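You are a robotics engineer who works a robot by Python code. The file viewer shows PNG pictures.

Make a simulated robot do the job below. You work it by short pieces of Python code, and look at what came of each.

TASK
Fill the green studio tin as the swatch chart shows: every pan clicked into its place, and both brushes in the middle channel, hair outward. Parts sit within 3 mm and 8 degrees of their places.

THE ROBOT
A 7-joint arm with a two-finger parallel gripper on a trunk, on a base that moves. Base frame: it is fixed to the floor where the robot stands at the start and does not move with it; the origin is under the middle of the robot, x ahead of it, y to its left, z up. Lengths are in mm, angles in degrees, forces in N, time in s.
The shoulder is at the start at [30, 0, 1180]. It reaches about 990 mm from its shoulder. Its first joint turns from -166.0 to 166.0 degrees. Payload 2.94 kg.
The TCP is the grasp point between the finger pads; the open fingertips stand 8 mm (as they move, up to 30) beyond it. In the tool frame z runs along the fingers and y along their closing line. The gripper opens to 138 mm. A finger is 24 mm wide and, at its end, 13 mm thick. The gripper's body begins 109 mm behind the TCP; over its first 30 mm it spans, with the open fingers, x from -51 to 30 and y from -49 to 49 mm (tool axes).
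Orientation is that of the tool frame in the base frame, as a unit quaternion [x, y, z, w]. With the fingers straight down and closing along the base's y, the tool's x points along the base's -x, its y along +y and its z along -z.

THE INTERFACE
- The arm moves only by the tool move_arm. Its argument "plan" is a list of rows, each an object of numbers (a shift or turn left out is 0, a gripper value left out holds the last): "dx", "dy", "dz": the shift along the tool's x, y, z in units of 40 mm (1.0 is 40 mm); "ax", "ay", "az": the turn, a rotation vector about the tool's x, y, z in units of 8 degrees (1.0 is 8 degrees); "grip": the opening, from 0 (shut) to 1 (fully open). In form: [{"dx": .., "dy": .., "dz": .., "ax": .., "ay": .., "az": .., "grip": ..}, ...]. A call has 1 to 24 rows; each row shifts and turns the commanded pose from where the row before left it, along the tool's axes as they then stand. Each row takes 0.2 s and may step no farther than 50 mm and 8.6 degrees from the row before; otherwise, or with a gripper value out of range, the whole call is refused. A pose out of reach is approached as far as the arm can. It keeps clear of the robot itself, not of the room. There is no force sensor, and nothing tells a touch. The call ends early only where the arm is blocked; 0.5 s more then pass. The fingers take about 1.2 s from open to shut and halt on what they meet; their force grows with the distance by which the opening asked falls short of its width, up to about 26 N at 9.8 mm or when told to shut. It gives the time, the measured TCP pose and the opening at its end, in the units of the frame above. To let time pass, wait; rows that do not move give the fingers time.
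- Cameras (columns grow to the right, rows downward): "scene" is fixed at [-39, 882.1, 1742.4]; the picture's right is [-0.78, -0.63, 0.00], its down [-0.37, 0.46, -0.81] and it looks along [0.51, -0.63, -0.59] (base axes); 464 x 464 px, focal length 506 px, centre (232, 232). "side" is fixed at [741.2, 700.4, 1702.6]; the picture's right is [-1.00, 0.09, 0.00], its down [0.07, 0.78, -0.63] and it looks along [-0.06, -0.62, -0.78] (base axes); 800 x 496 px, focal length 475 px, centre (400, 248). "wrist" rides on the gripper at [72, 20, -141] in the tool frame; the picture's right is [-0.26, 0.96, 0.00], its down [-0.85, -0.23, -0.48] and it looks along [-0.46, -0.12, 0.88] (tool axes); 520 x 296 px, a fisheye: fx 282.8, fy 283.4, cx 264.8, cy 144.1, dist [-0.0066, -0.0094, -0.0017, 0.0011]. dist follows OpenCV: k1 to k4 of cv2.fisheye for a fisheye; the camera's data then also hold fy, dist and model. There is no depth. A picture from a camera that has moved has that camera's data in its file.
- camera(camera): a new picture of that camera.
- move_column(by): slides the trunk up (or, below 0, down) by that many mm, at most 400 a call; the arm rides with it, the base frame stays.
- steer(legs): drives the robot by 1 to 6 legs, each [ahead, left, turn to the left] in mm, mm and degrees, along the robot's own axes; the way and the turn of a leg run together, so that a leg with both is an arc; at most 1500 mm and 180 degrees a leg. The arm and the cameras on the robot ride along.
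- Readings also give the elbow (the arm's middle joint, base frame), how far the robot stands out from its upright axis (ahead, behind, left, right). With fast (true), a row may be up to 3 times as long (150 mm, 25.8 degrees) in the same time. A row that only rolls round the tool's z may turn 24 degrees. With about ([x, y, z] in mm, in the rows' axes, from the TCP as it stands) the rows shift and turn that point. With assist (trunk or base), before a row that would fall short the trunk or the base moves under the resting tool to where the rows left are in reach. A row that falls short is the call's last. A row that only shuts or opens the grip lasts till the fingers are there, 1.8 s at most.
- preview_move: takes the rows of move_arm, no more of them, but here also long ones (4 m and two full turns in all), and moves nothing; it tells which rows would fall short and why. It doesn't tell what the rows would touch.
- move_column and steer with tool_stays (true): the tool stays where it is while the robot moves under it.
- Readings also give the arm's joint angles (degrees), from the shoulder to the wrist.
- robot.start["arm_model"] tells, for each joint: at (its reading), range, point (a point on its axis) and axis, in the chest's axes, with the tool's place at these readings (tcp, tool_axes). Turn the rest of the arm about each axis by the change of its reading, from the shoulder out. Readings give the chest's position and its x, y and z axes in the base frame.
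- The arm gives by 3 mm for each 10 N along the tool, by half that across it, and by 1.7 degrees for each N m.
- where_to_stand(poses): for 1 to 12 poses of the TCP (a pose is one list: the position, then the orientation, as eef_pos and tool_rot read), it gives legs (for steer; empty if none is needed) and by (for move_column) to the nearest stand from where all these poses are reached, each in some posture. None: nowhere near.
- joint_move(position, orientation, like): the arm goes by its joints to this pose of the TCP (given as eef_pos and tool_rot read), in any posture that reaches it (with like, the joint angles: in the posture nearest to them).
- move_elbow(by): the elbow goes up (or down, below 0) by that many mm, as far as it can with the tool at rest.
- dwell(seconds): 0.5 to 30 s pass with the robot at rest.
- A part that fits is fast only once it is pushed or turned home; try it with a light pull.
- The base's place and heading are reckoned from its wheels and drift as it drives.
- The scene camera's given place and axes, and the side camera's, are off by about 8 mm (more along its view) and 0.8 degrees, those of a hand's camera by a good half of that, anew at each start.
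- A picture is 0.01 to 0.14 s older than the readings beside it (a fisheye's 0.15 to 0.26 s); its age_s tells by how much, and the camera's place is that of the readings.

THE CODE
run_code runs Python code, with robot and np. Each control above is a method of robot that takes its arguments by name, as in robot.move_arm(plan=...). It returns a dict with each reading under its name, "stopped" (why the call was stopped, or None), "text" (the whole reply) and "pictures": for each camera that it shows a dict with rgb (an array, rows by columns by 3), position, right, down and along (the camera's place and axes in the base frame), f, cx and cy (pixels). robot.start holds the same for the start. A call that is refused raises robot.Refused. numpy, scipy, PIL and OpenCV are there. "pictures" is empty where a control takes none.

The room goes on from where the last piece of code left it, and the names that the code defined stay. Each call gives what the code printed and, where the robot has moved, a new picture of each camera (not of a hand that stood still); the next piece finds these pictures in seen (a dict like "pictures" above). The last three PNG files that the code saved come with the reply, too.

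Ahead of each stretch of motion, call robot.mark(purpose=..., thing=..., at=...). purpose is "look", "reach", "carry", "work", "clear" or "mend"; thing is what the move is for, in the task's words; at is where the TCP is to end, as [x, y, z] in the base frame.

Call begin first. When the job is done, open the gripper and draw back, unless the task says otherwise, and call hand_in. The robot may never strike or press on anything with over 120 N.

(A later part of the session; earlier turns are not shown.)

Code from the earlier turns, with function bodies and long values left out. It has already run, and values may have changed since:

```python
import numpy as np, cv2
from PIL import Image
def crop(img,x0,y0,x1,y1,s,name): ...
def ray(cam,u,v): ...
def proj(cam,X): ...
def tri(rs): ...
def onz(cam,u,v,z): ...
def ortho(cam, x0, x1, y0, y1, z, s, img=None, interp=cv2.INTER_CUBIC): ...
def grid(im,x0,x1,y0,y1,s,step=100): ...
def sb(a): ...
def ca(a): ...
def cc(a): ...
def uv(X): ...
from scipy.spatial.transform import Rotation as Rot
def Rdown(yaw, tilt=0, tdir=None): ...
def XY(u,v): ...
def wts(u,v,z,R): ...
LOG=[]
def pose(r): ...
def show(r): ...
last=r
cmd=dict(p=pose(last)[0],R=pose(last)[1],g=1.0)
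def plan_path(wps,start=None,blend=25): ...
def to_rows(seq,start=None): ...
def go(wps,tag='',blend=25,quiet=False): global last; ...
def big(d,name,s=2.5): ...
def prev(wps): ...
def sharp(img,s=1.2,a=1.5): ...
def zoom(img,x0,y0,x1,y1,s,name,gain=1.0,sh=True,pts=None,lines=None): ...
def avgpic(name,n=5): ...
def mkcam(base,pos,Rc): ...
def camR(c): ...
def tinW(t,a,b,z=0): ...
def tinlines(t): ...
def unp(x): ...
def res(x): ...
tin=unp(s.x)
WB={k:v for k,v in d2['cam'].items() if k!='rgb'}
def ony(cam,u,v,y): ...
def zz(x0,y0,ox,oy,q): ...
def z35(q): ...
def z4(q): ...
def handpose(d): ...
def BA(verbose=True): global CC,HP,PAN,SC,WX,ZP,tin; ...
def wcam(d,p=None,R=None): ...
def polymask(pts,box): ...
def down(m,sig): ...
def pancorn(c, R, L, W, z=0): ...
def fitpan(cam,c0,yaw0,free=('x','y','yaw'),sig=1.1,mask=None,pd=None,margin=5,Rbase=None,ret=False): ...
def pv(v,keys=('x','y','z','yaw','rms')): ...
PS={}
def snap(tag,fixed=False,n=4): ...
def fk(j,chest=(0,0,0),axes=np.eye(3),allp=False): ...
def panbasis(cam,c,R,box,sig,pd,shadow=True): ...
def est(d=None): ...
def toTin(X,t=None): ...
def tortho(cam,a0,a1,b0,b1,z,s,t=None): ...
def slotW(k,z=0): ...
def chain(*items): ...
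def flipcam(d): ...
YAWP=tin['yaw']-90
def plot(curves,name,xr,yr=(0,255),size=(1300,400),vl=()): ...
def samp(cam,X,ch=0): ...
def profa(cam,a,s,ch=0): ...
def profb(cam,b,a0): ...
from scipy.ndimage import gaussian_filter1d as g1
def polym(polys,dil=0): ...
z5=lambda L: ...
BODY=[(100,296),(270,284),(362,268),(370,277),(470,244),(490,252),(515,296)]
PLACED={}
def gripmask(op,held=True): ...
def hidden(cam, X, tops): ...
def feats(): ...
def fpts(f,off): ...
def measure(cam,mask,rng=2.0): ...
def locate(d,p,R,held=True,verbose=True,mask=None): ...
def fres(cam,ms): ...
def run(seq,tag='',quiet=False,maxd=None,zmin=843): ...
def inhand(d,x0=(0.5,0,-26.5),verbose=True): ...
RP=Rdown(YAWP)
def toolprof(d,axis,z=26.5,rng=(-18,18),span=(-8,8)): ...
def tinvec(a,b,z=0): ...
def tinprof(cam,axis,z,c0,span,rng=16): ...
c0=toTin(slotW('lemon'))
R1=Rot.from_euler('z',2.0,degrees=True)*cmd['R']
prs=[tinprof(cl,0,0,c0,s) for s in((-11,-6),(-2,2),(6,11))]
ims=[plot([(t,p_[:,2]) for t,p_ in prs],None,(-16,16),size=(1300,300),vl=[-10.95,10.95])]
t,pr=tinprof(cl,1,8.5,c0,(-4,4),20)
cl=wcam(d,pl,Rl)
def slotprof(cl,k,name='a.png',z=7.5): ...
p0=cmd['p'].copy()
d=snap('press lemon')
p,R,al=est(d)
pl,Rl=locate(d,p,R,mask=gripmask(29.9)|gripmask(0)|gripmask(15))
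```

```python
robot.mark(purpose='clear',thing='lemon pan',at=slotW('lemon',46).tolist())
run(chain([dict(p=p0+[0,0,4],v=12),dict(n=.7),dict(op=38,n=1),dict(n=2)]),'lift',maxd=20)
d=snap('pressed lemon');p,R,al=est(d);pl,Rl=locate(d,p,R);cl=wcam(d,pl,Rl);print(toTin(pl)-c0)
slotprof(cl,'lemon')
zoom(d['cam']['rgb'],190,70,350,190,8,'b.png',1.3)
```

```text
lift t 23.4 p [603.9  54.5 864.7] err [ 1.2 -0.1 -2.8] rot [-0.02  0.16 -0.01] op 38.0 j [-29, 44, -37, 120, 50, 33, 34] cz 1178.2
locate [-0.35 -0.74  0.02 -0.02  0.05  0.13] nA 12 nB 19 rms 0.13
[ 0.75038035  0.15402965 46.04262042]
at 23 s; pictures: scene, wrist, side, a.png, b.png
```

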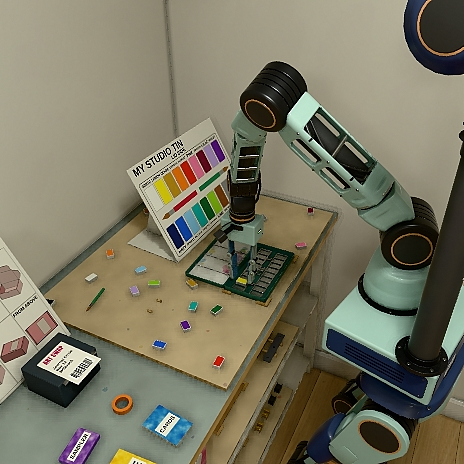

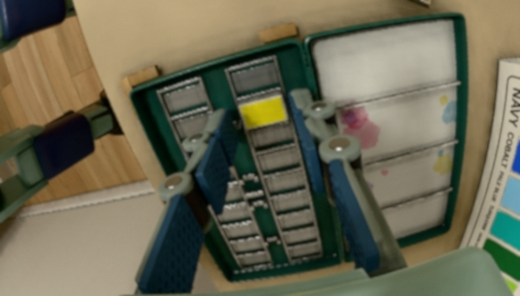

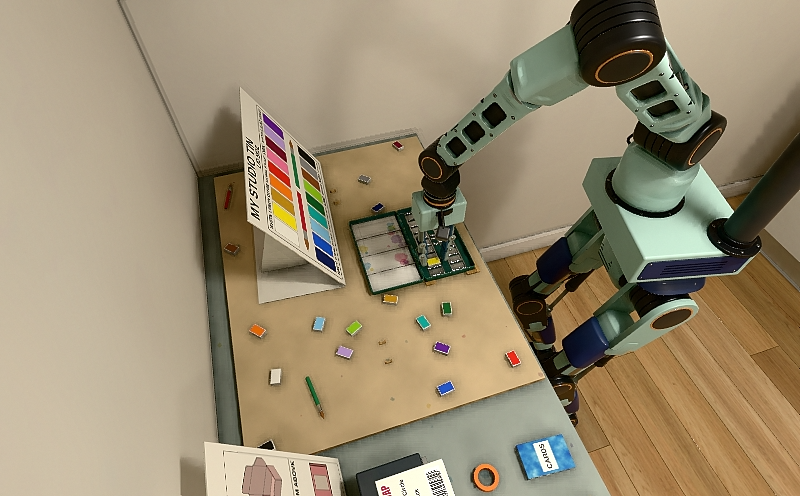

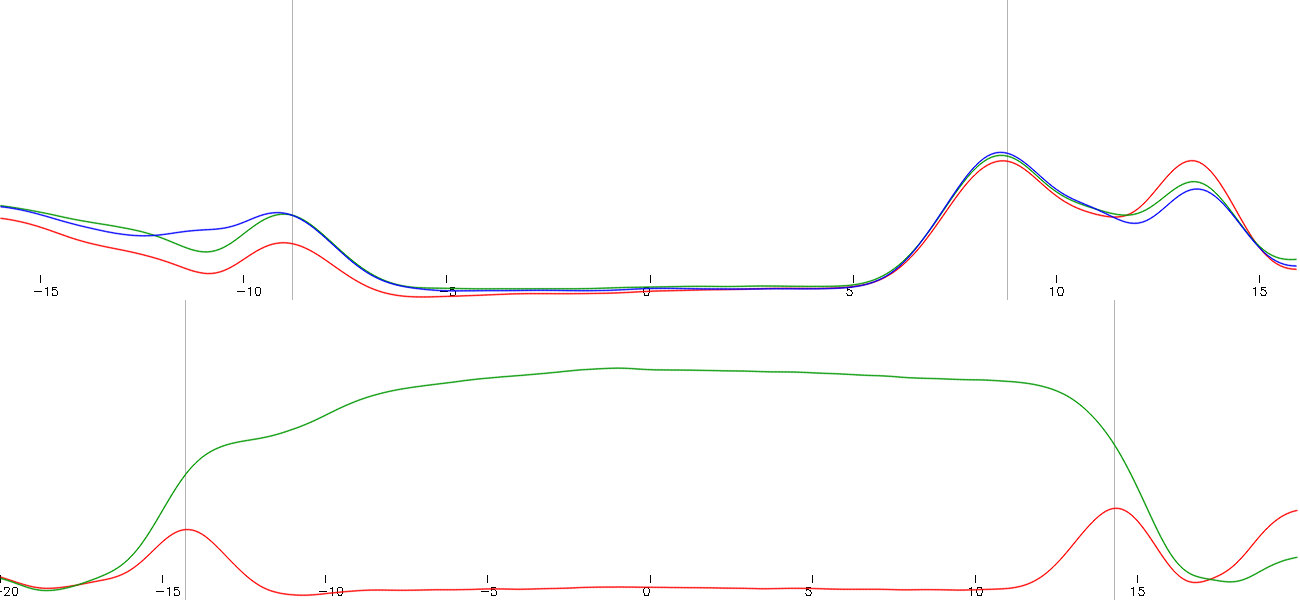

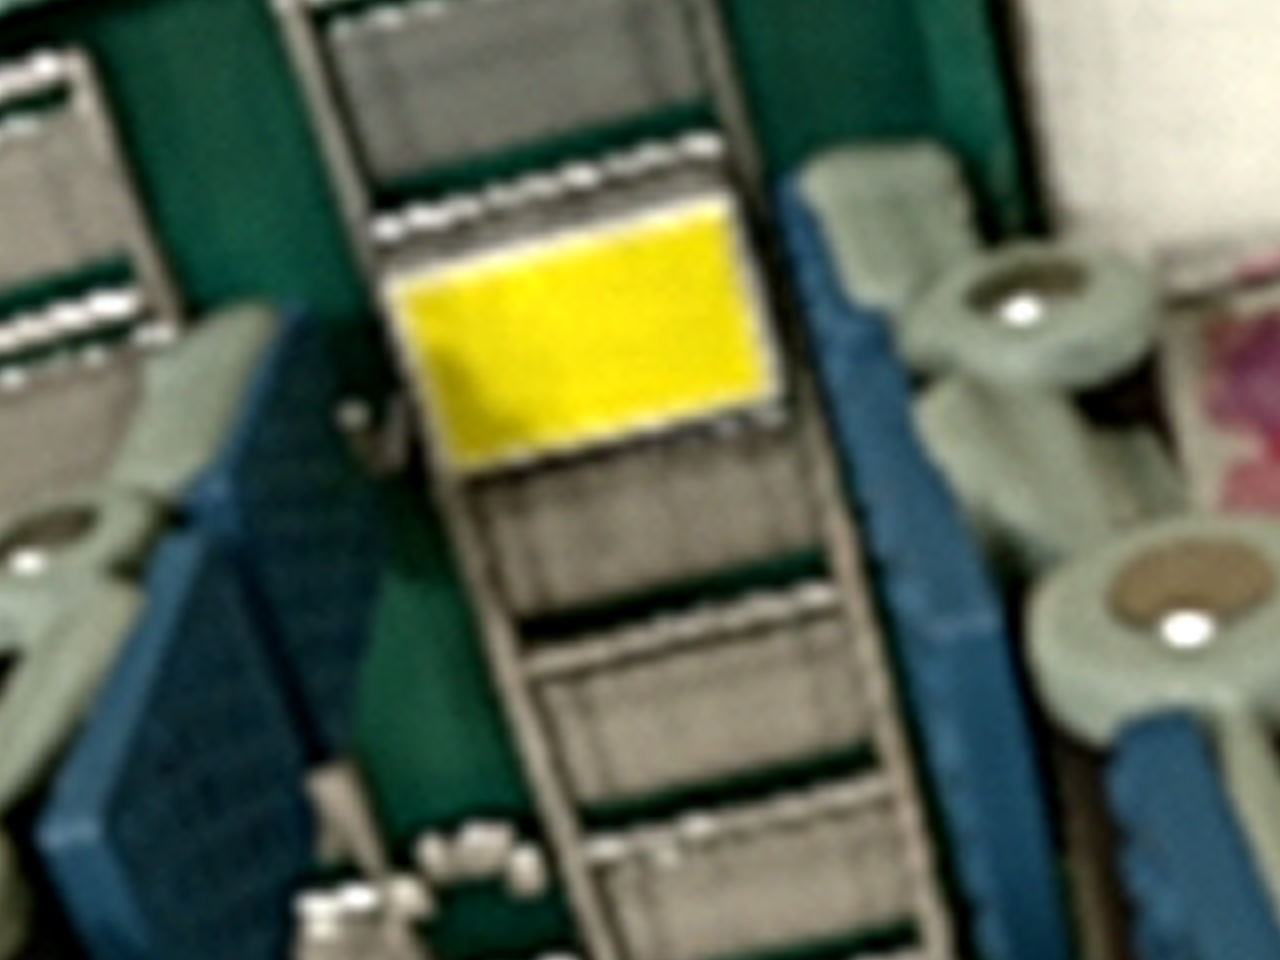

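```python
tq=slotW('lemon',34.0)+tinvec(10.5,0)
robot.mark(purpose='work',thing='lemon pan (light pull)',at=tq.tolist())
dl=tq-pl;p0=cmd['p'].copy()
run(chain([dict(p=p0+dl*[1,1,.2],v=10),dict(p=p0+dl+[0,0,-1],v=8),dict(n=1.5)],28.8,[dict(n=1)]),'pull grip',maxd=20)
d=snap('pull grip');p,R,al=est(d);pl,Rl=locate(d,p,R);cl=wcam(d,pl,Rl);print(toTin(pl)-c0)
o1=zoom(d['cam']['rgb'],190,70,350,190,6,None,1.3)
run(chain([dict(p=cmd['p']+[0,0,6],v=3),dict(n=1.5)]),'pull',maxd=8)
d=snap('pulled');p,R,al=est(d);pl,Rl=locate(d,p,R);cl=wcam(d,pl,Rl);print(toTin(pl)-c0)
slotprof(cl,'lemon')
Image.fromarray(np.vstack([o1,zoom(d['cam']['rgb'],190,70,350,190,6,None,1.3)])).save('b.png')
```

```text
pull grip t 25.0 p [601.6  63.3 852.7] err [ 1.2 -0.8 -1.7] rot [-0.02  0.16 -0.01] op 30.2 j [-29, 45, -34, 120, 51, 31, 33] cz 1178.2
locate [ 0.56 -0.2  -0.31 -0.01 -0.04 -0.17] nA 8 nB 18 rms 0.11
[ 9.98034369  0.50369027 32.22847404]
pull t 25.9 p [602.7  62.4 858.9] err [ 2.3 -1.7 -1.5] rot [-0.02  0.16 -0.01] op 30.2 j [-29, 44, -36, 121, 50, 32, 34] cz 1178.2
locate [ 0.54 -0.41 -1.05 -0.01 -0.02 -0.05] nA 13 nB 19 rms 0.13
[ 8.98992622  0.76256145 38.62664231]
at 26 s; pictures: scene, wrist, side, a.png, b.png
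```

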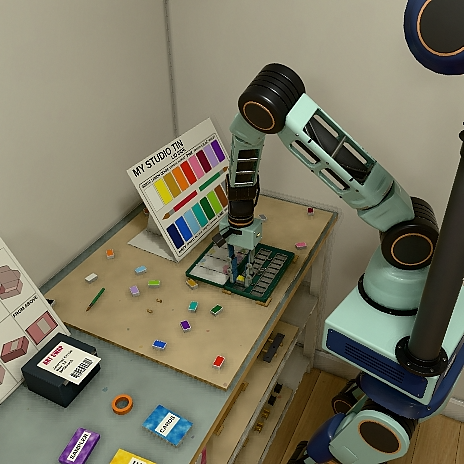

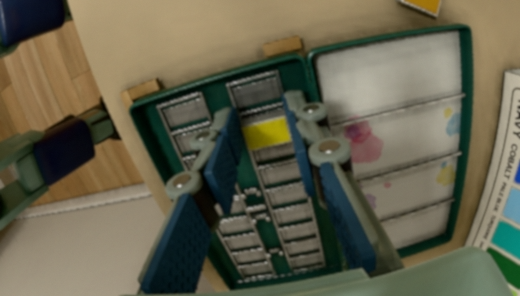

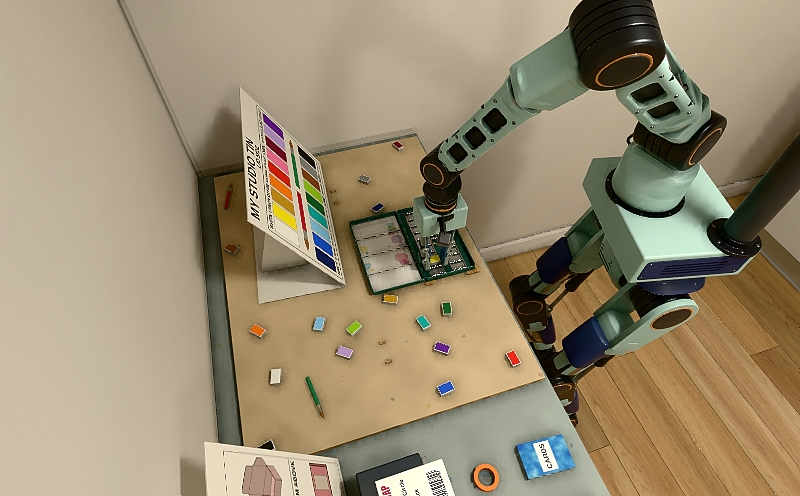

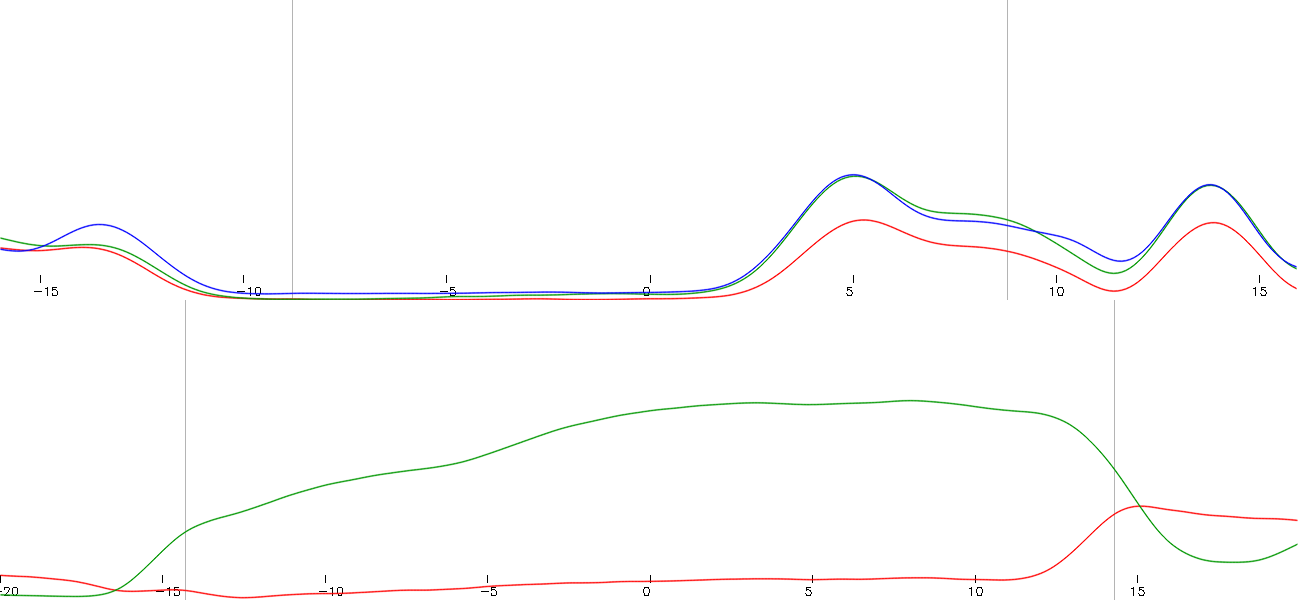

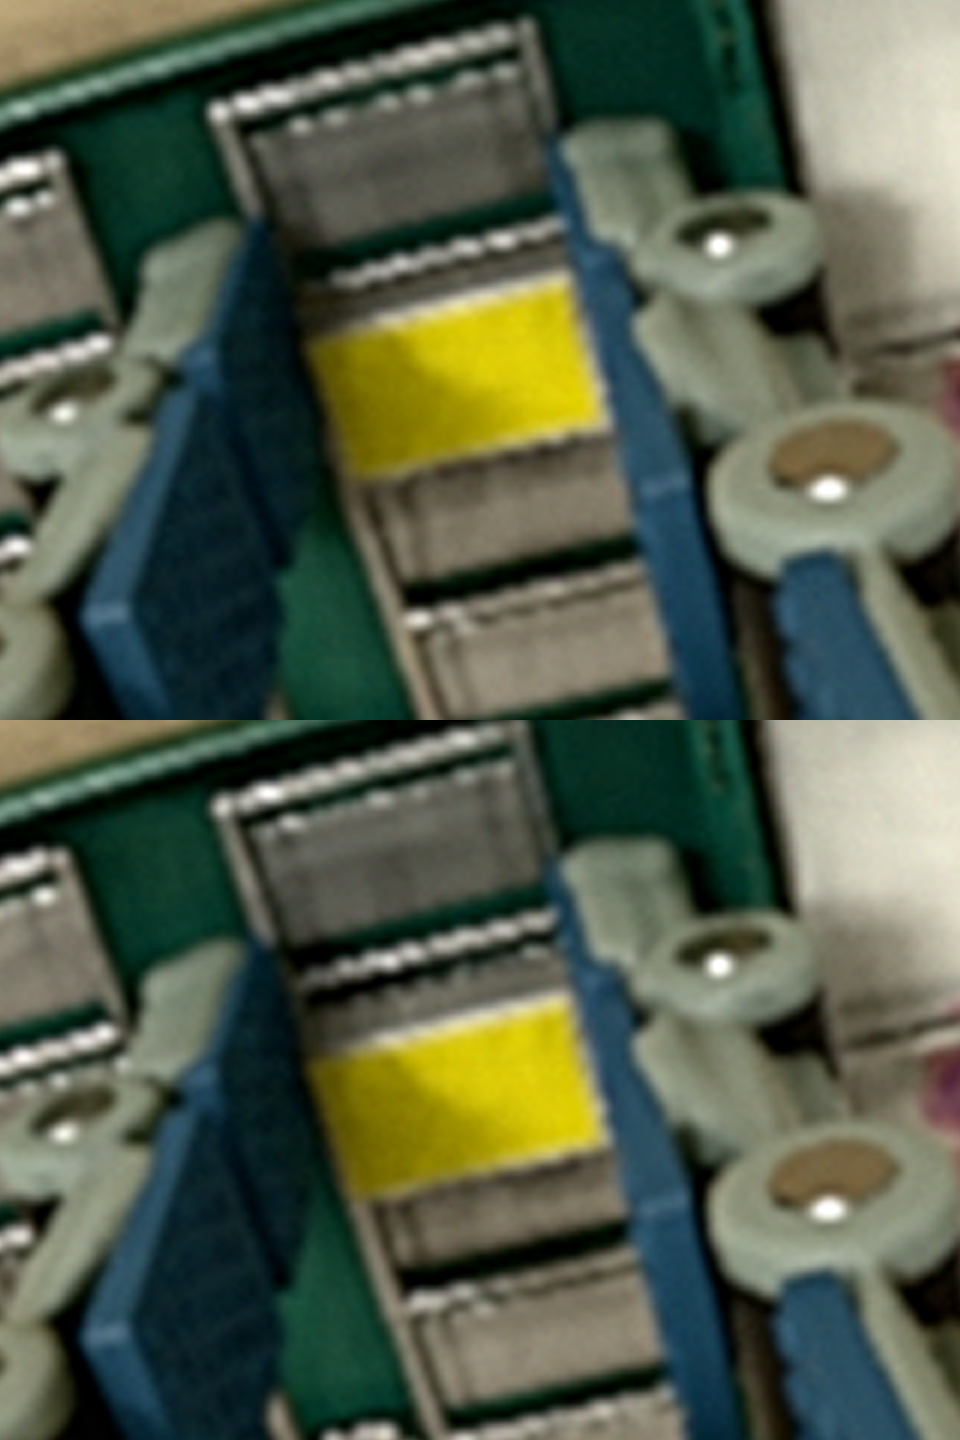

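```python
robot.mark(purpose='mend',thing='lemon pan',at=slotW('lemon',32).tolist())
p0=cmd['p'].copy()
run(chain([dict(p=p0+[0,0,-6],v=4),dict(n=1.3)],36,[dict(n=.5),dict(p=p0+[0,0,4],v=10),dict(p=p0+tinvec(-9.5,-.5,5),v=10),dict(n=1.5)]),'set back',maxd=15)
d=snap('set back');p,R,al=est(d);pl,Rl=locate(d,p,R);cl=wcam(d,pl,Rl);print(toTin(pl)-c0)
slotprof(cl,'lemon')
zoom(d['cam']['rgb'],190,70,350,190,6,'b.png',1.3)
```

```text
set back t 27.9 p [605.6  53.3 863.4] err [ 3.6 -1.4 -2. ] rot [ 0.05  0.25 -0.01] op 36.2 j [-29, 44, -37, 120, 51, 33, 33] cz 1178.2
locate [-0.33  1.53  0.72 -0.07 -0.   -0.15] nA 12 nB 20 rms 0.18
[ 1.51006516  1.03442757 44.25685566]
at 28 s; pictures: scene, wrist, side, a.png, b.png
```

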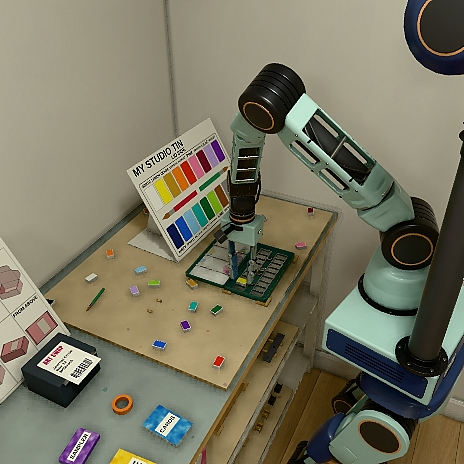

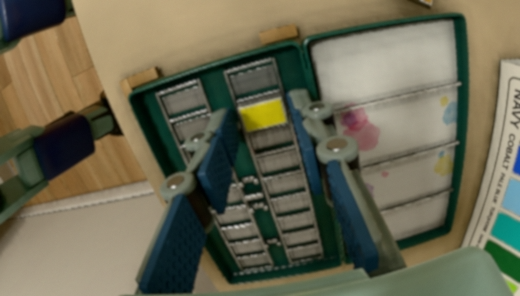

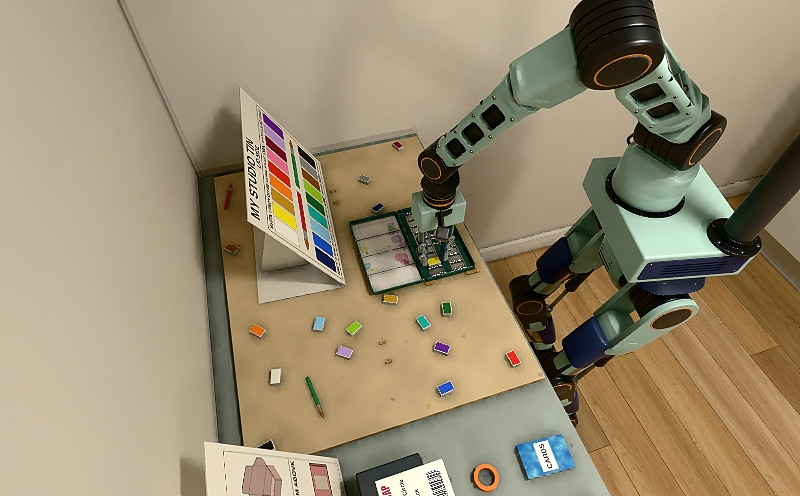

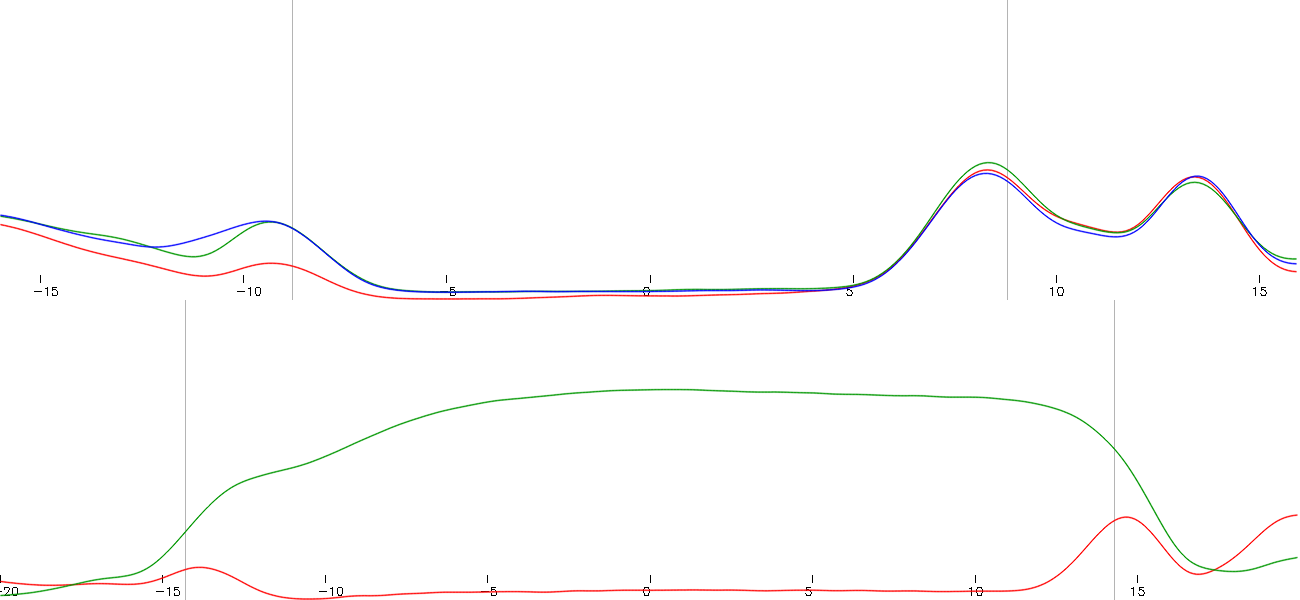

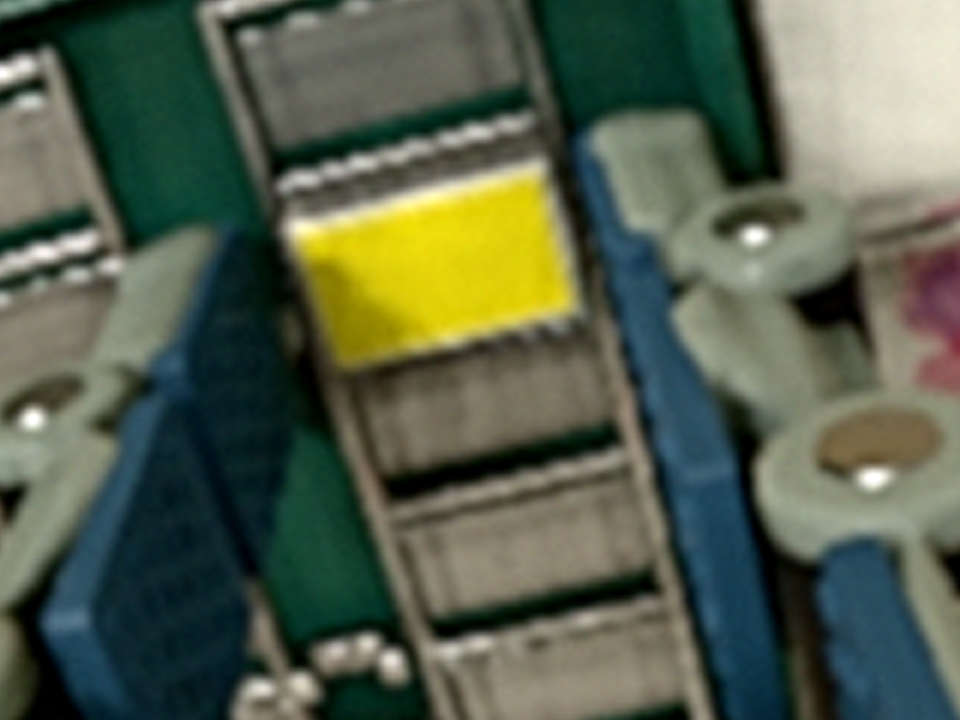

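```python
SHUT=polym([[(236,106),(255,99),(280,96),(285,111),(299,111),(301,150),(313,155),(316,178),(394,272),(148,296),(198,195),(195,172),(215,165),(213,130),(233,122)],BODY],2)
robot.mark(purpose='work',thing='lemon pan',at=slotW('lemon',33).tolist())
p0=cmd['p']+tinvec(-1.5,-1)
for i,dz in enumerate((11,15,19,23)):
    w=[dict(p=p0+[0,0,-dz],v=5),dict(n=1.5)]
    run(chain(0,w) if i==0 else chain(w),'press %d'%dz,maxd=15,zmin=838)
    d=snap('press %d'%dz);p,R,al=est(d);pl,Rl=locate(d,p,R,mask=SHUT);print('  ->',(toTin(pl)-c0).round(2),(toTin(p)-c0).round(2),al[:,2].round(1))
    if toTin(pl)[2]<34.3: break
Image.fromarray(np.vstack([zoom(x['cam']['rgb'],210,80,320,130,8,None,1.3) for x in LOG[-3:]])).save('b.png')
```

```text
press 11 t 29.5 p [603.6  52.4 856.4] err [ 2.3 -0.6  2. ] rot [ 0.23  0.11 -0.01] op 0.0 j [-28, 45, -36, 120, 52, 32, 31] cz 1178.3
locate [ 0.89 -0.07 -0.44  0.   -0.07 -0.08] nA 8 nB 7 rms 0.11
  -> [-0.84 -0.46 36.21] [-0.58 -1.31 36.64] [856.4 856.4 854.6]
press 15 t 30.2 p [603.6  52.3 856.2] err [ 2.3 -0.7  5.8] rot [ 0.23  0.11 -0.01] op 0.0 j [-28, 45, -36, 120, 52, 32, 32] cz 1178.7
locate [ 0.77  0.17 -0.63  0.03 -0.07 -0.09] nA 8 nB 7 rms 0.1
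  -> [-0.87 -0.48 35.96] [-0.87 -1.27 36.59] [856.2 856.3 854.8]
press 19 t 30.9 p [603.6  52.3 856.2] err [ 2.3 -0.7  9.8] rot [ 0.16  0.02 -0.08] op 0.0 j [-28, 45, -36, 120, 52, 32, 31] cz 1179.6
locate [ 0.49  0.02 -1.07  0.03 -0.09 -0.1 ] nA 8 nB 7 rms 0.12
  -> [-0.85 -0.5  35.94] [-0.77 -0.99 37.  ] [856.2 856.3 856. ]
press 23 t 31.6 p [603.6  52.3 856.1] err [ 2.3 -0.7 13.7] rot [ 0.18 -0.14 -0.08] op 0.0 j [-28, 45, -35, 120, 52, 32, 31] cz 1179.4
locate [ 0.41 -0.17 -0.42  0.03 -0.06 -0.11] nA 8 nB 7 rms 0.12
  -> [-0.86 -0.6  35.82] [-0.61 -0.97 36.24] [856.1 855.  855.1]
at 32 s; pictures: scene, wrist, side, b.png
```

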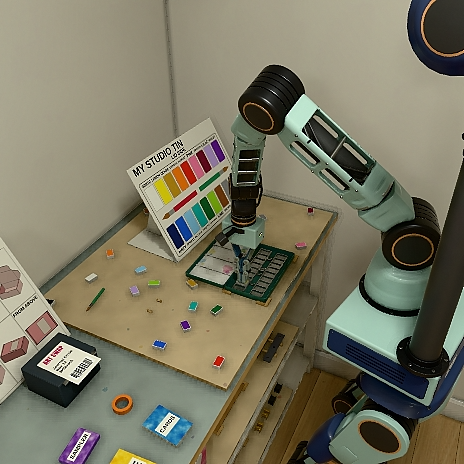

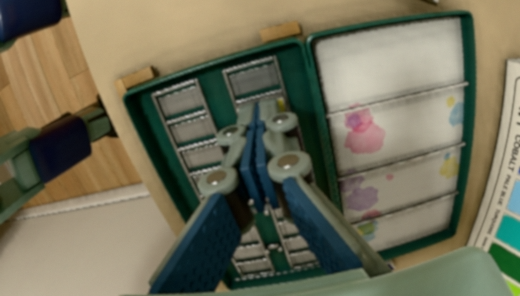

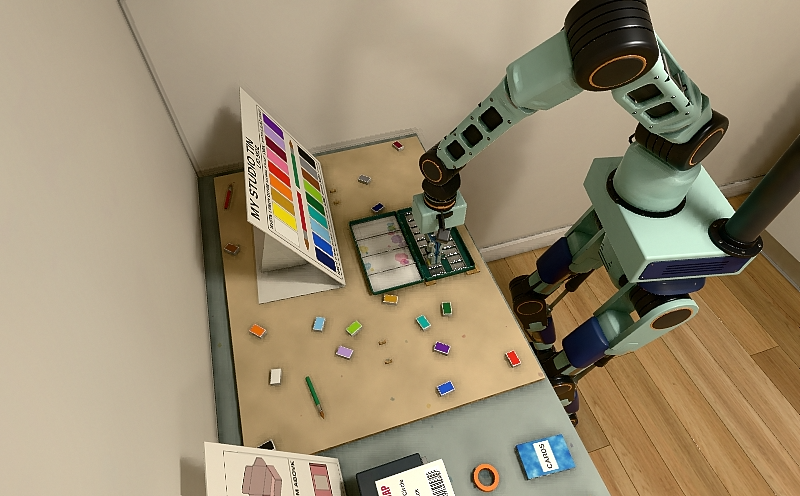

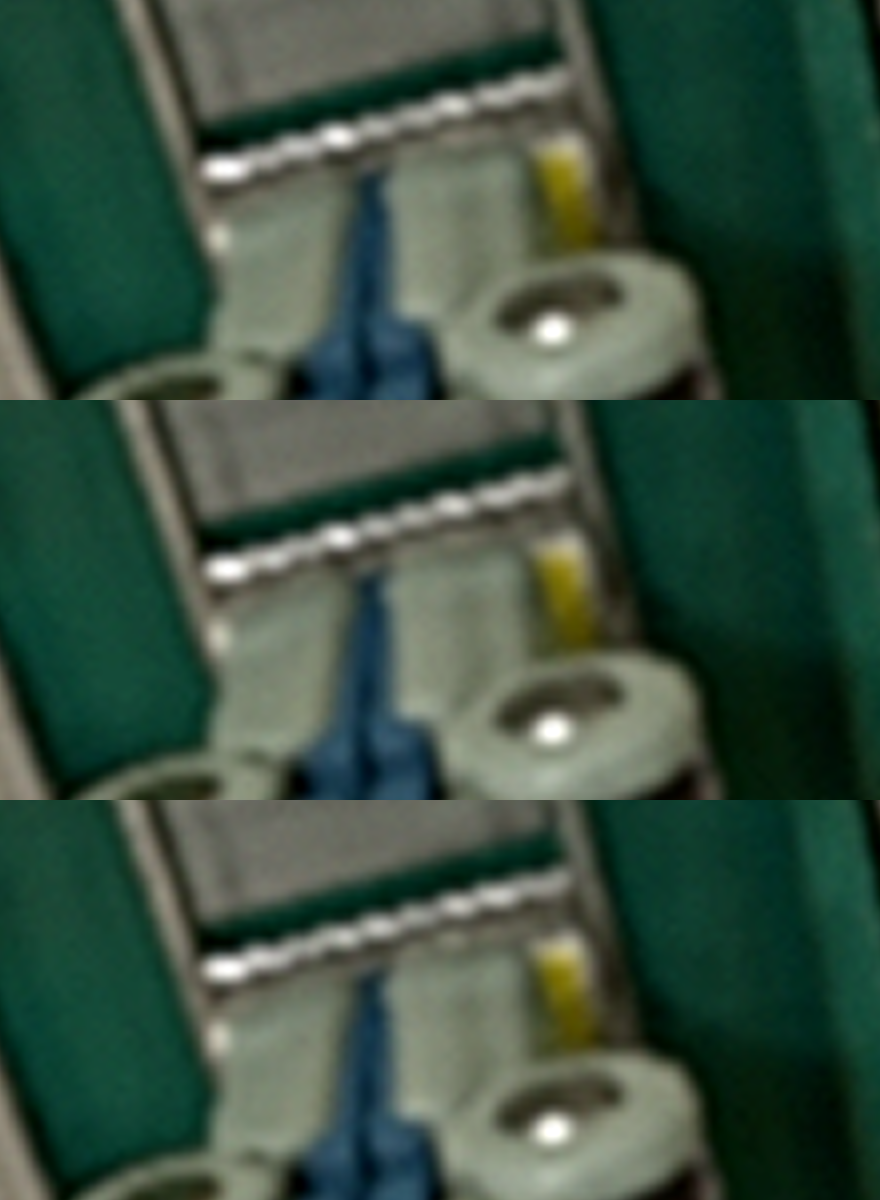

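```python
robot.mark(purpose='clear',thing='lemon pan',at=slotW('lemon',46).tolist())
run(chain([dict(p=p0+[0,0,2],v=14),dict(n=.7),dict(op=38,n=1),dict(n=2)]),'lift',maxd=28,zmin=838)
d=snap('pressed lemon 2');p,R,al=est(d);pl,Rl=locate(d,p,R);print(toTin(pl)-c0)
tags={x['tag']:x for x in LOG};a=np.arange(-15,105,.1);vl=[(k-4.5)*tin['pitch'] for k in range(10)]
def pa(tag,ch=2):
    x=tags[tag];cam=wcam(x,*x['loc']);A,B=np.meshgrid(a,np.linspace(24,34,30));return a,samp(cam,tinW(tin,A,B),ch).mean(0)
ims=[plot([pa(t) for t in('hover slot lemon','release lemon 2','pressed lemon','pressed lemon 2')],None,(-15,105),vl=vl),
     plot([pa(t) for t in('pull grip','pulled')],None,(-15,105),vl=vl)]
Image.fromarray(np.vstack(ims)).save('a.png')
zoom(d['cam']['rgb'],190,40,350,190,7,'b.png',1.3)
```

```text
lift t 33.3 p [604.2  52.6 865.3] err [ 2.9 -0.4 -2.1] rot [-0.11  0.23 -0.01] op 37.9 j [-29, 44, -37, 120, 50, 33, 33] cz 1179.5
locate [-0.61  0.45 -0.4  -0.03  0.11 -0.13] nA 16 nB 20 rms 0.19
[-0.89815176 -0.14658781 45.63108121]
at 33 s; pictures: scene, wrist, side, a.png, b.png
```

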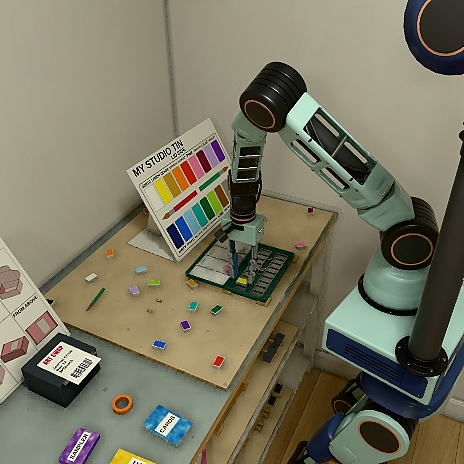

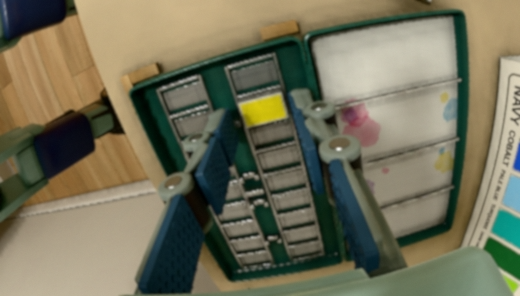

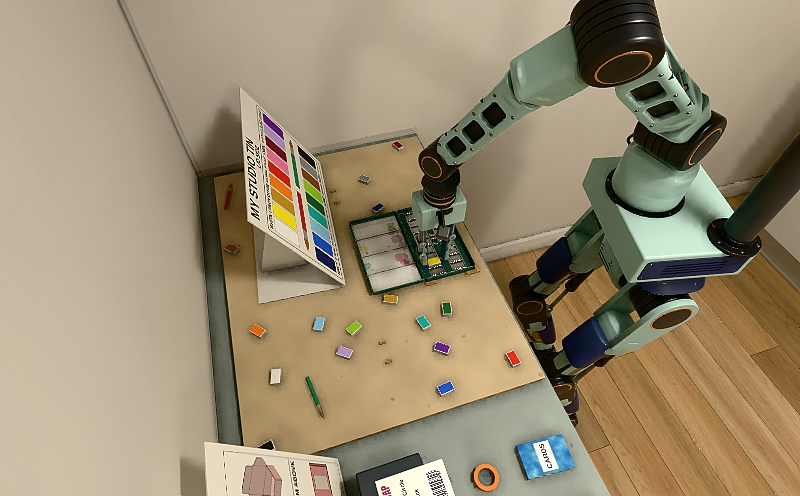

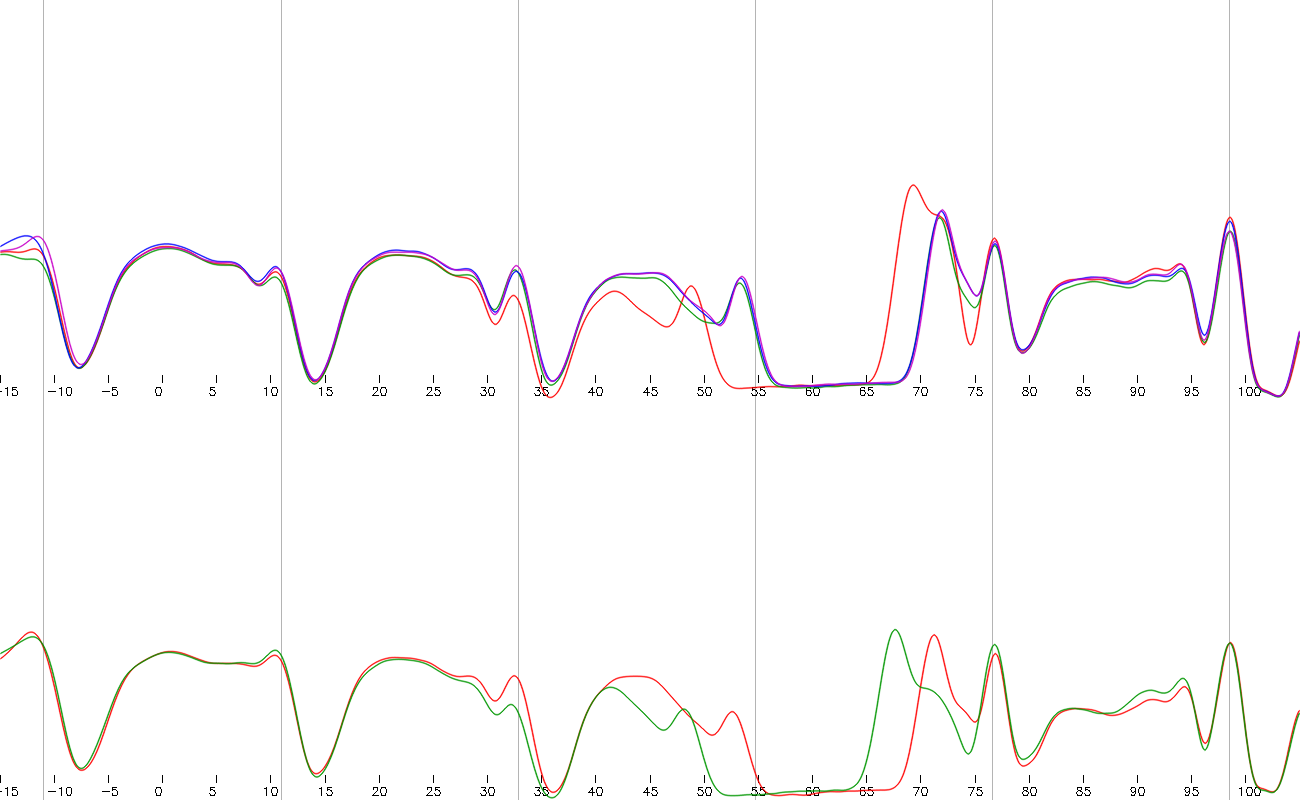

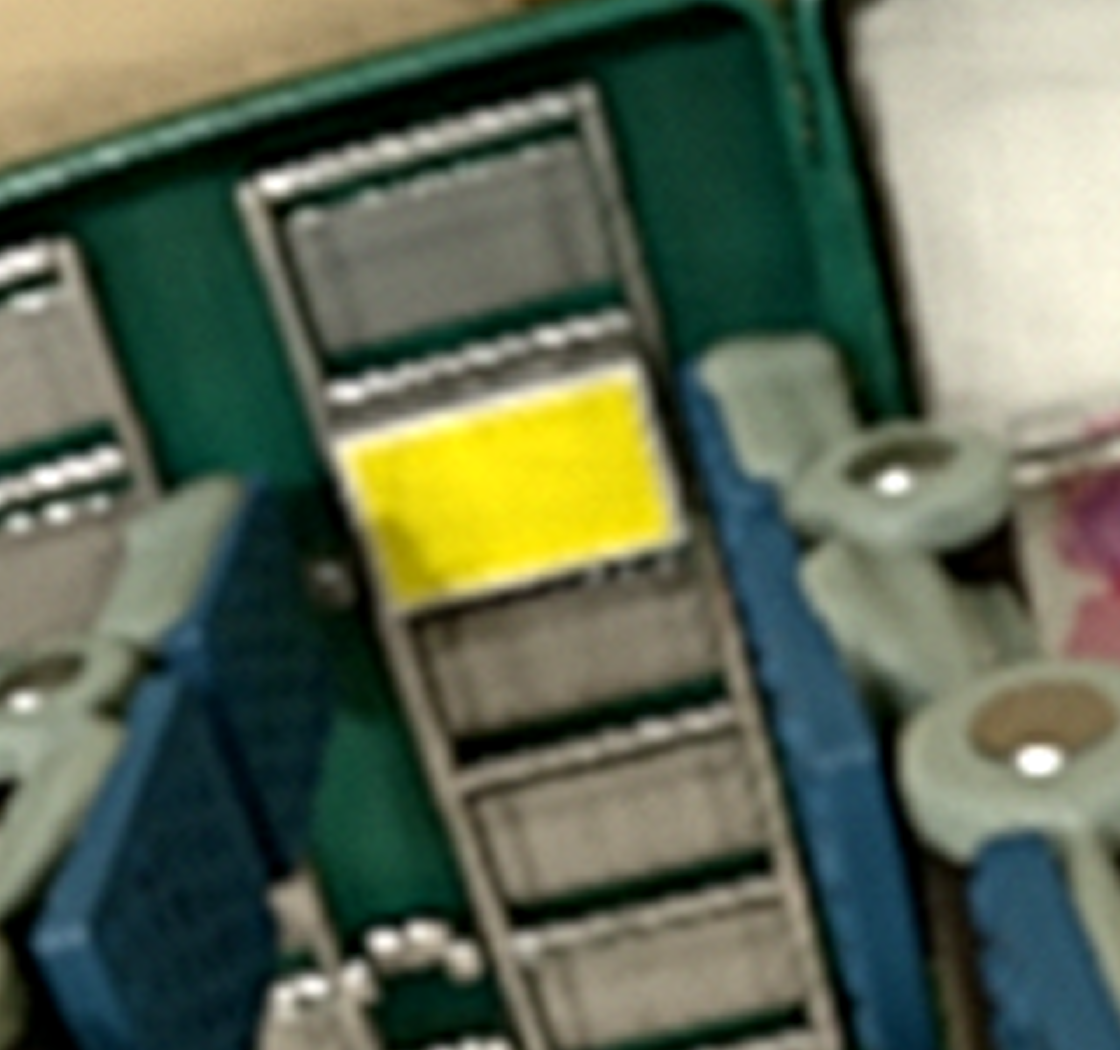

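```python
def edgepos(t,pr,c,sign,rng=2.0):
    # paint edge: strongest chroma step near c; sign=+1 if paint lies at larger t
    inner=pr[((t-c)*sign>2.5)&((t-c)*sign<5)].mean(0);ch=inner-inner.mean();y=sign*g1(pr@ch/np.linalg.norm(ch),3,order=1)
    w=np.where(abs(t-c)<=rng)[0];j=w[np.argmax(y[w])];return t[j]+.05*(y[j-1]-y[j+1])/(y[j-1]-2*y[j]+y[j+1])
def ridgepos(t,y,c,rng=2.0):
    y=-g1(y,4,order=2);w=np.where(abs(t-c)<=rng)[0];j=w[np.argmax(y[w])];return t[j]+.05*(y[j-1]-y[j+1])/(y[j-1]-2*y[j]+y[j+1])
def panin(cl,k,z=7.8,pr=True):
    c0=toTin(slotW(k));A=[]
    for s in((-10,-4),(-3,3),(4,10)):
        t,p_=tinprof(cl,0,z,c0,s);m=p_.min(1);A.append([ridgepos(t,m,-8.8),ridgepos(t,m,8.8)])
    t,p_=tinprof(cl,1,z,c0,(-4,4),20);m=p_.min(1);B=[ridgepos(t,m,-14.3),ridgepos(t,m,14.3)];A=np.array(A)
    o=dict(a=A.mean(),wa=(A[:,1]-A[:,0]).mean(),yaw=np.degrees((A[2].mean()-A[0].mean())/14),b=np.mean(B),wb=B[1]-B[0])
    if pr: print(k,{x:round(float(y),2) for x,y in o.items()})
    return o
for t in('release lemon 2','pressed lemon','pull grip','set back','pressed lemon 2'):
    x=tags[t];print(t,end=' ');panin(wcam(x,*x['loc']),'lemon')
for t in('press lemon','press 11','press 15','press 23'):
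    x=tags[t];cam=wcam(x,*locate(x,*x['loc'],mask=SHUT,verbose=False))
    tt,p_=tinprof(cam,0,7.8,c0,(12,13));t2,p2=tinprof(cam,1,7.8,c0,(3,6),20)
    print(t,edgepos(tt,p_,8,-1).round(2),ridgepos(t2,p2.min(1),14.3).round(2))
x=tags['pressed lemon 2'];tt,p_=tinprof(wcam(x,*x['loc']),0,7.8,c0,(12,13));print(edgepos(tt,p_,8,-1))
x=tags['set back'];tt,p_=tinprof(wcam(x,*x['loc']),0,7.8,c0,(12,13));print(edgepos(tt,p_,8,-1))
```

```text
release lemon 2 lemon {'a': -0.19, 'wa': 17.43, 'yaw': 0.01, 'b': -0.05, 'wb': 28.58}
pressed lemon lemon {'a': -0.15, 'wa': 17.45, 'yaw': -0.0, 'b': 0.13, 'wb': 28.61}
pull grip lemon {'a': -0.06, 'wa': 17.52, 'yaw': -0.35, 'b': -0.32, 'wb': 30.4}
set back lemon {'a': -0.4, 'wa': 17.36, 'yaw': -0.01, 'b': 0.48, 'wb': 28.44}
pressed lemon 2 lemon {'a': -0.14, 'wa': 17.5, 'yaw': 0.16, 'b': 0.09, 'wb': 28.64}
press lemon 7.65 14.42
press 11 7.67 14.76
press 15 7.74 14.77
press 23 7.85 14.58
7.662476436029861
7.355019383795858
at 33 s; pictures: none, as the robot has not moved
```

```python
ZT=7.8
def mark_placed(k,a=-.1,b=0.05):
    c=toTin(slotW(k));PLACED[k]=(c[0]+a,c[1]+b,ZT)
mark_placed('lemon')
NAME=dict(blue='cobalt pan',sky='pale blue pan',red='scarlet pan')
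def nm(k): return NAME.get(k,k+' pan')
def sidefind(k):
    SC['rgb']=avgpic('side',3)['rgb'];v=PS[k]
    # coarse search by paint colour near the last known place
    img=cv2.GaussianBlur(SC['rgb'].astype(np.float32),(0,0),1.0);q=proj(SC,[v['x'],v['y'],ZP])[0]
    ref=REFCOL[k];n=lambda c:c/(c.sum(-1,keepdims=True)+40)
    Y,X=np.mgrid[0:496,0:800];cost=np.linalg.norm(n(img)-n(ref),axis=-1)+.15*np.abs(np.log((img.sum(-1)+30)/(ref.sum()+30)))+np.hypot(X-q[0],Y-q[1])*.0008
    j=np.unravel_index(np.argmin(cost),cost.shape);X0=onz(SC,j[1],j[0],ZP)
    mv=np.linalg.norm(X0[:2]-[v['x'],v['y']])
    g=fitpan(SC,X0 if mv>12 else [v['x'],v['y'],ZP],v['yaw'],sig=.5,margin=3)
    print('side',k,pv(g),'cost',round(float(cost[j]),3),'moved',np.round([g['x']-v['x'],g['y']-v['y'],g['yaw']-v['yaw']],1))
    return g,cost[j]
img=cv2.GaussianBlur(avgpic('side',3)['rgb'].astype(np.float32),(0,0),1.0);REFCOL={}
for k,v in PS.items():
    q=np.round(proj(SC,[v['x'],v['y'],ZP])[0]).astype(int);REFCOL[k]=img[q[1],q[0]]
def pickyaw(h):
    y=(h-90-YAWP+90)%180-90+YAWP;return y
def sync(p,R=None):
    cmd['p']=np.array(p,float).copy()
    if R is not None: cmd['R']=R
ZTRAV=880
def travel(tg,R,op=None,up=None,zt=ZTRAV):
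    p0=cmd['p'];dv=tg-p0;dv[2]=0;L=np.linalg.norm(dv);u_=dv/max(L,1e-6);s=min(35,L*.3)
    a=p0.copy();a[2]=p0[2]+(up if up is not None else max(8,(zt-p0[2])*.55))
    b=p0+u_*s;b[2]=zt;c=tg-u_*s*.8;c[2]=max(zt,tg[2]+12)
    w=[dict(p=a,v=22),dict(p=b,v=35),dict(p=c,R=R),dict(p=tg,v=24),dict(n=1.6)]
    if op is not None: w[2]['op']=op
    return w
def hover_pick(k,yaw=None,pre=None):
    g,cost=sidefind(k)
    if cost<.09 and g['rms']<32: PS[k]=g
    else: print('  using last known place')
    g=PS[k];y=pickyaw(g['yaw']) if yaw is None else yaw;tg=np.array([g['x'],g['y'],ZP+27+13])
    robot.mark(purpose='reach',thing=nm(k),at=[g['x'],g['y'],ZP+27])
    run(chain(travel(tg,Rdown(y),op=41)),'hover '+k,maxd=800)
    return look_pick(k)
def look_pick(k):
    d=snap('hover '+k);p,R,al=est(d);c=wcam(d,p,R);g=PS[k]
    mask=gripmask(d['op'],False)
    h=fitpan(c,[g['x'],g['y'],ZP],g['yaw'],sig=1.25,margin=4,mask=mask)
    h2=fitpan(c,[h['x'],h['y'],ZP],h['yaw'],sig=1.25,margin=4,mask=mask,free=('x','y','z','yaw'))
    print('wrist',k,pv(h),'zfree',round(h2['z'],1),'vs side',np.round([h['x']-g['x'],h['y']-g['y'],h['yaw']-g['yaw']],1),'off',(p-cmd['p']).round(1))
    Image.fromarray(np.hstack([h['viz'],cv2.resize(zoom(d['cam']['rgb'],190,60,350,160,4,None,1.3),(320,200))])).save('a.png')
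    return dict(k=k,h=h,p=p,R=R,ok=h['rms']<12 and np.hypot(h['x']-g['x'],h['y']-g['y'])<4)
p,R,al=est();sync(p,R)
hv=hover_pick('blue')
```

```text
side blue {'x': 621.03, 'y': 352.79, 'z': 821.77, 'yaw': 18.92, 'rms': 19.92} cost 0.002 moved [-0. -0.  0.]
hover blue t 35.6 p [622.8 352.2 861.8] err [ 1.8 -0.6  0. ] rot [-0.25  0.04 -0.12] op 40.2 j [-61, 54, -38, 98, 45, 44, 72] cz 1180.9
wrist blue {'x': 621.82, 'y': 352.27, 'z': 821.77, 'yaw': 19.65, 'rms': 6.82} zfree 825.2 vs side [ 0.8 -0.5  0.7] off [ 1.1 -0.5  0.1]
at 36 s; pictures: scene, wrist, side, a.png
```

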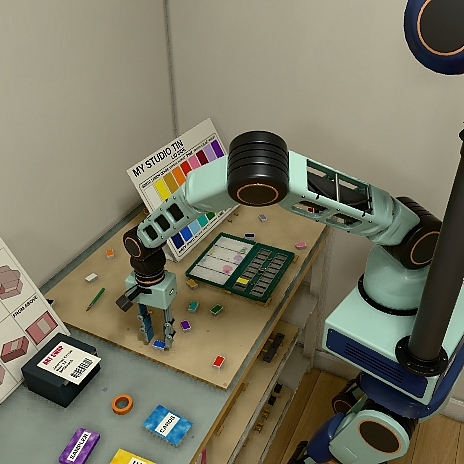

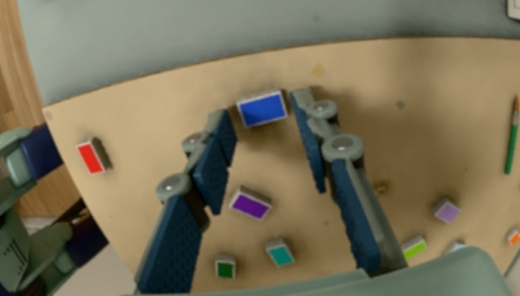

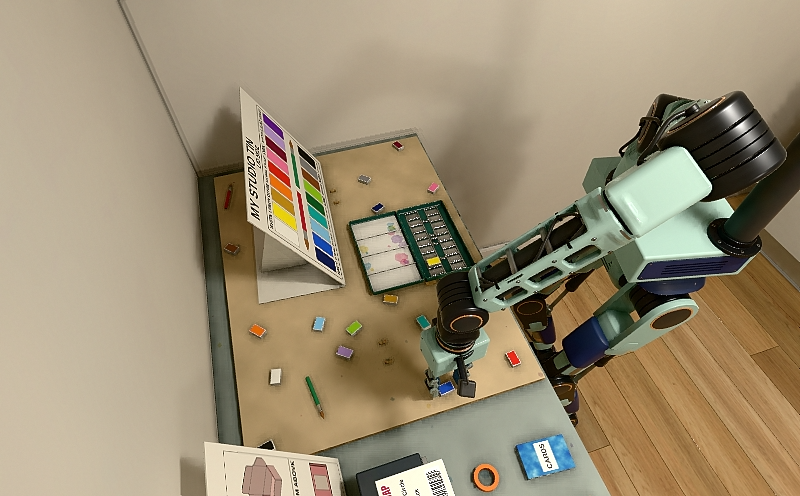

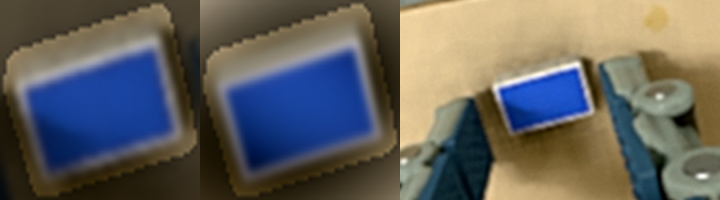

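```python
DEPTH=3.2
def grasp(hv):
    assert hv['ok']
    h=hv['h'];k=hv['k'];tg=np.array([h['x'],h['y'],ZP+30-DEPTH])
    cy=cmd['R'].as_matrix()[:,1];cur=np.degrees(np.arctan2(cy[1],cy[0]));dy=(h['yaw']-cur+90)%180-90
    assert abs(dy)<12
    R=Rot.from_euler('z',dy,degrees=True)*cmd['R'];dl=tg-hv['p']
    run(chain([dict(p=cmd['p']+dl*[1,1,.5],R=R,v=10),dict(p=cmd['p']+dl,op=37,v=8),dict(n=1.3)],26),'grasp '+k,maxd=25,zmin=840)
    p,R,al=est();zi=p[2]-ZP;print('  grip depth',round(30-zi,1),'opening',last['opening'])
    assert 28.5<last['opening']<31.5
    return dict(k=k,z=zi,p=p,R=R)
def handxy(d,z):
    A=[]
    for s in((-10,-4),(-3,3),(4,10)):
        t,p_=toolprof(d,0,z,span=s);m=p_.min(1);A.append([ridgepos(t,m,-8.8,3),ridgepos(t,m,8.8,3)])
    A=np.array(A);return dict(x=A.mean(),w=(A[:,1]-A[:,0]).mean(),yaw=np.degrees((A[2].mean()-A[0].mean())/14),A=A)
def slot_state(H,tag,d=None):
    d=d or snap(tag+' '+H['k']);p,R,al=est(d);pl,Rl=locate(d,p,R)
    o=handxy(d,H['z']);H['x']=H.get('xfix',o['x']);ih=np.array([H['x'],-.4,H['z']]);c=toTin(slotW(H['k']))
    e=toTin(pl+Rl.apply(ih+[0,0,10]))-c
    yv=Rl.apply([np.radians(H.get('yawfix',o['yaw'])),1,0]);ye=(np.degrees(np.arctan2(yv[1],yv[0]))-tin['yaw']+90)%180-90
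    tips=toTin(pl+Rl.apply([0,0,30]))[2]
    print('  inhand x %.2f w %.2f yaw %.2f | bottom offset a %.2f b %.2f z %.2f yaw %.2f tips %.1f'%(o['x'],o['w'],o['yaw'],*e,ye,tips))
    H.update(e=e,ye=ye,tips=tips,pl=pl,Rl=Rl,d=d);return H
def carry(H):
    k=H['k'];sync(H['p'],H['R']);tg=slotW(k,44.5)
    robot.mark(purpose='carry',thing=nm(k),at=slotW(k,38).tolist())
    run(chain(travel(tg,RP,up=18)),'over slot '+k,maxd=800)
    slot_state(H,'over slot');zoom(H['d']['cam']['rgb'],190,70,350,190,5,'b.png',1.3);return H
H=grasp(hv);H=carry(H)
```

```text
grasp blue t 37.0 p [621.2 351.5 849.4] err [ 0.5 -1.3  0.9] rot [-0.16 -0.03 -0.11] op 30.1 j [-60, 55, -36, 98, 46, 43, 71] cz 1180.9
  grip depth 2.4 opening 30.1
over slot blue t 39.7 p [553.3  42.4 862. ] err [-0.1 -0.1 -1.7] rot [-0.07 -0.09 -0.01] op 30.1 j [-26, 39, -33, 130, 54, 25, 25] cz 1181.0
locate [-0.49  0.06 -0.76 -0.    0.15 -0.07] nA 13 nB 19 rms 0.14
  inhand x -0.41 w 18.15 yaw 0.16 | bottom offset a 0.04 b -1.29 z 5.52 yaw 0.07 tips 13.1
at 40 s; pictures: scene, wrist, side, b.png
```

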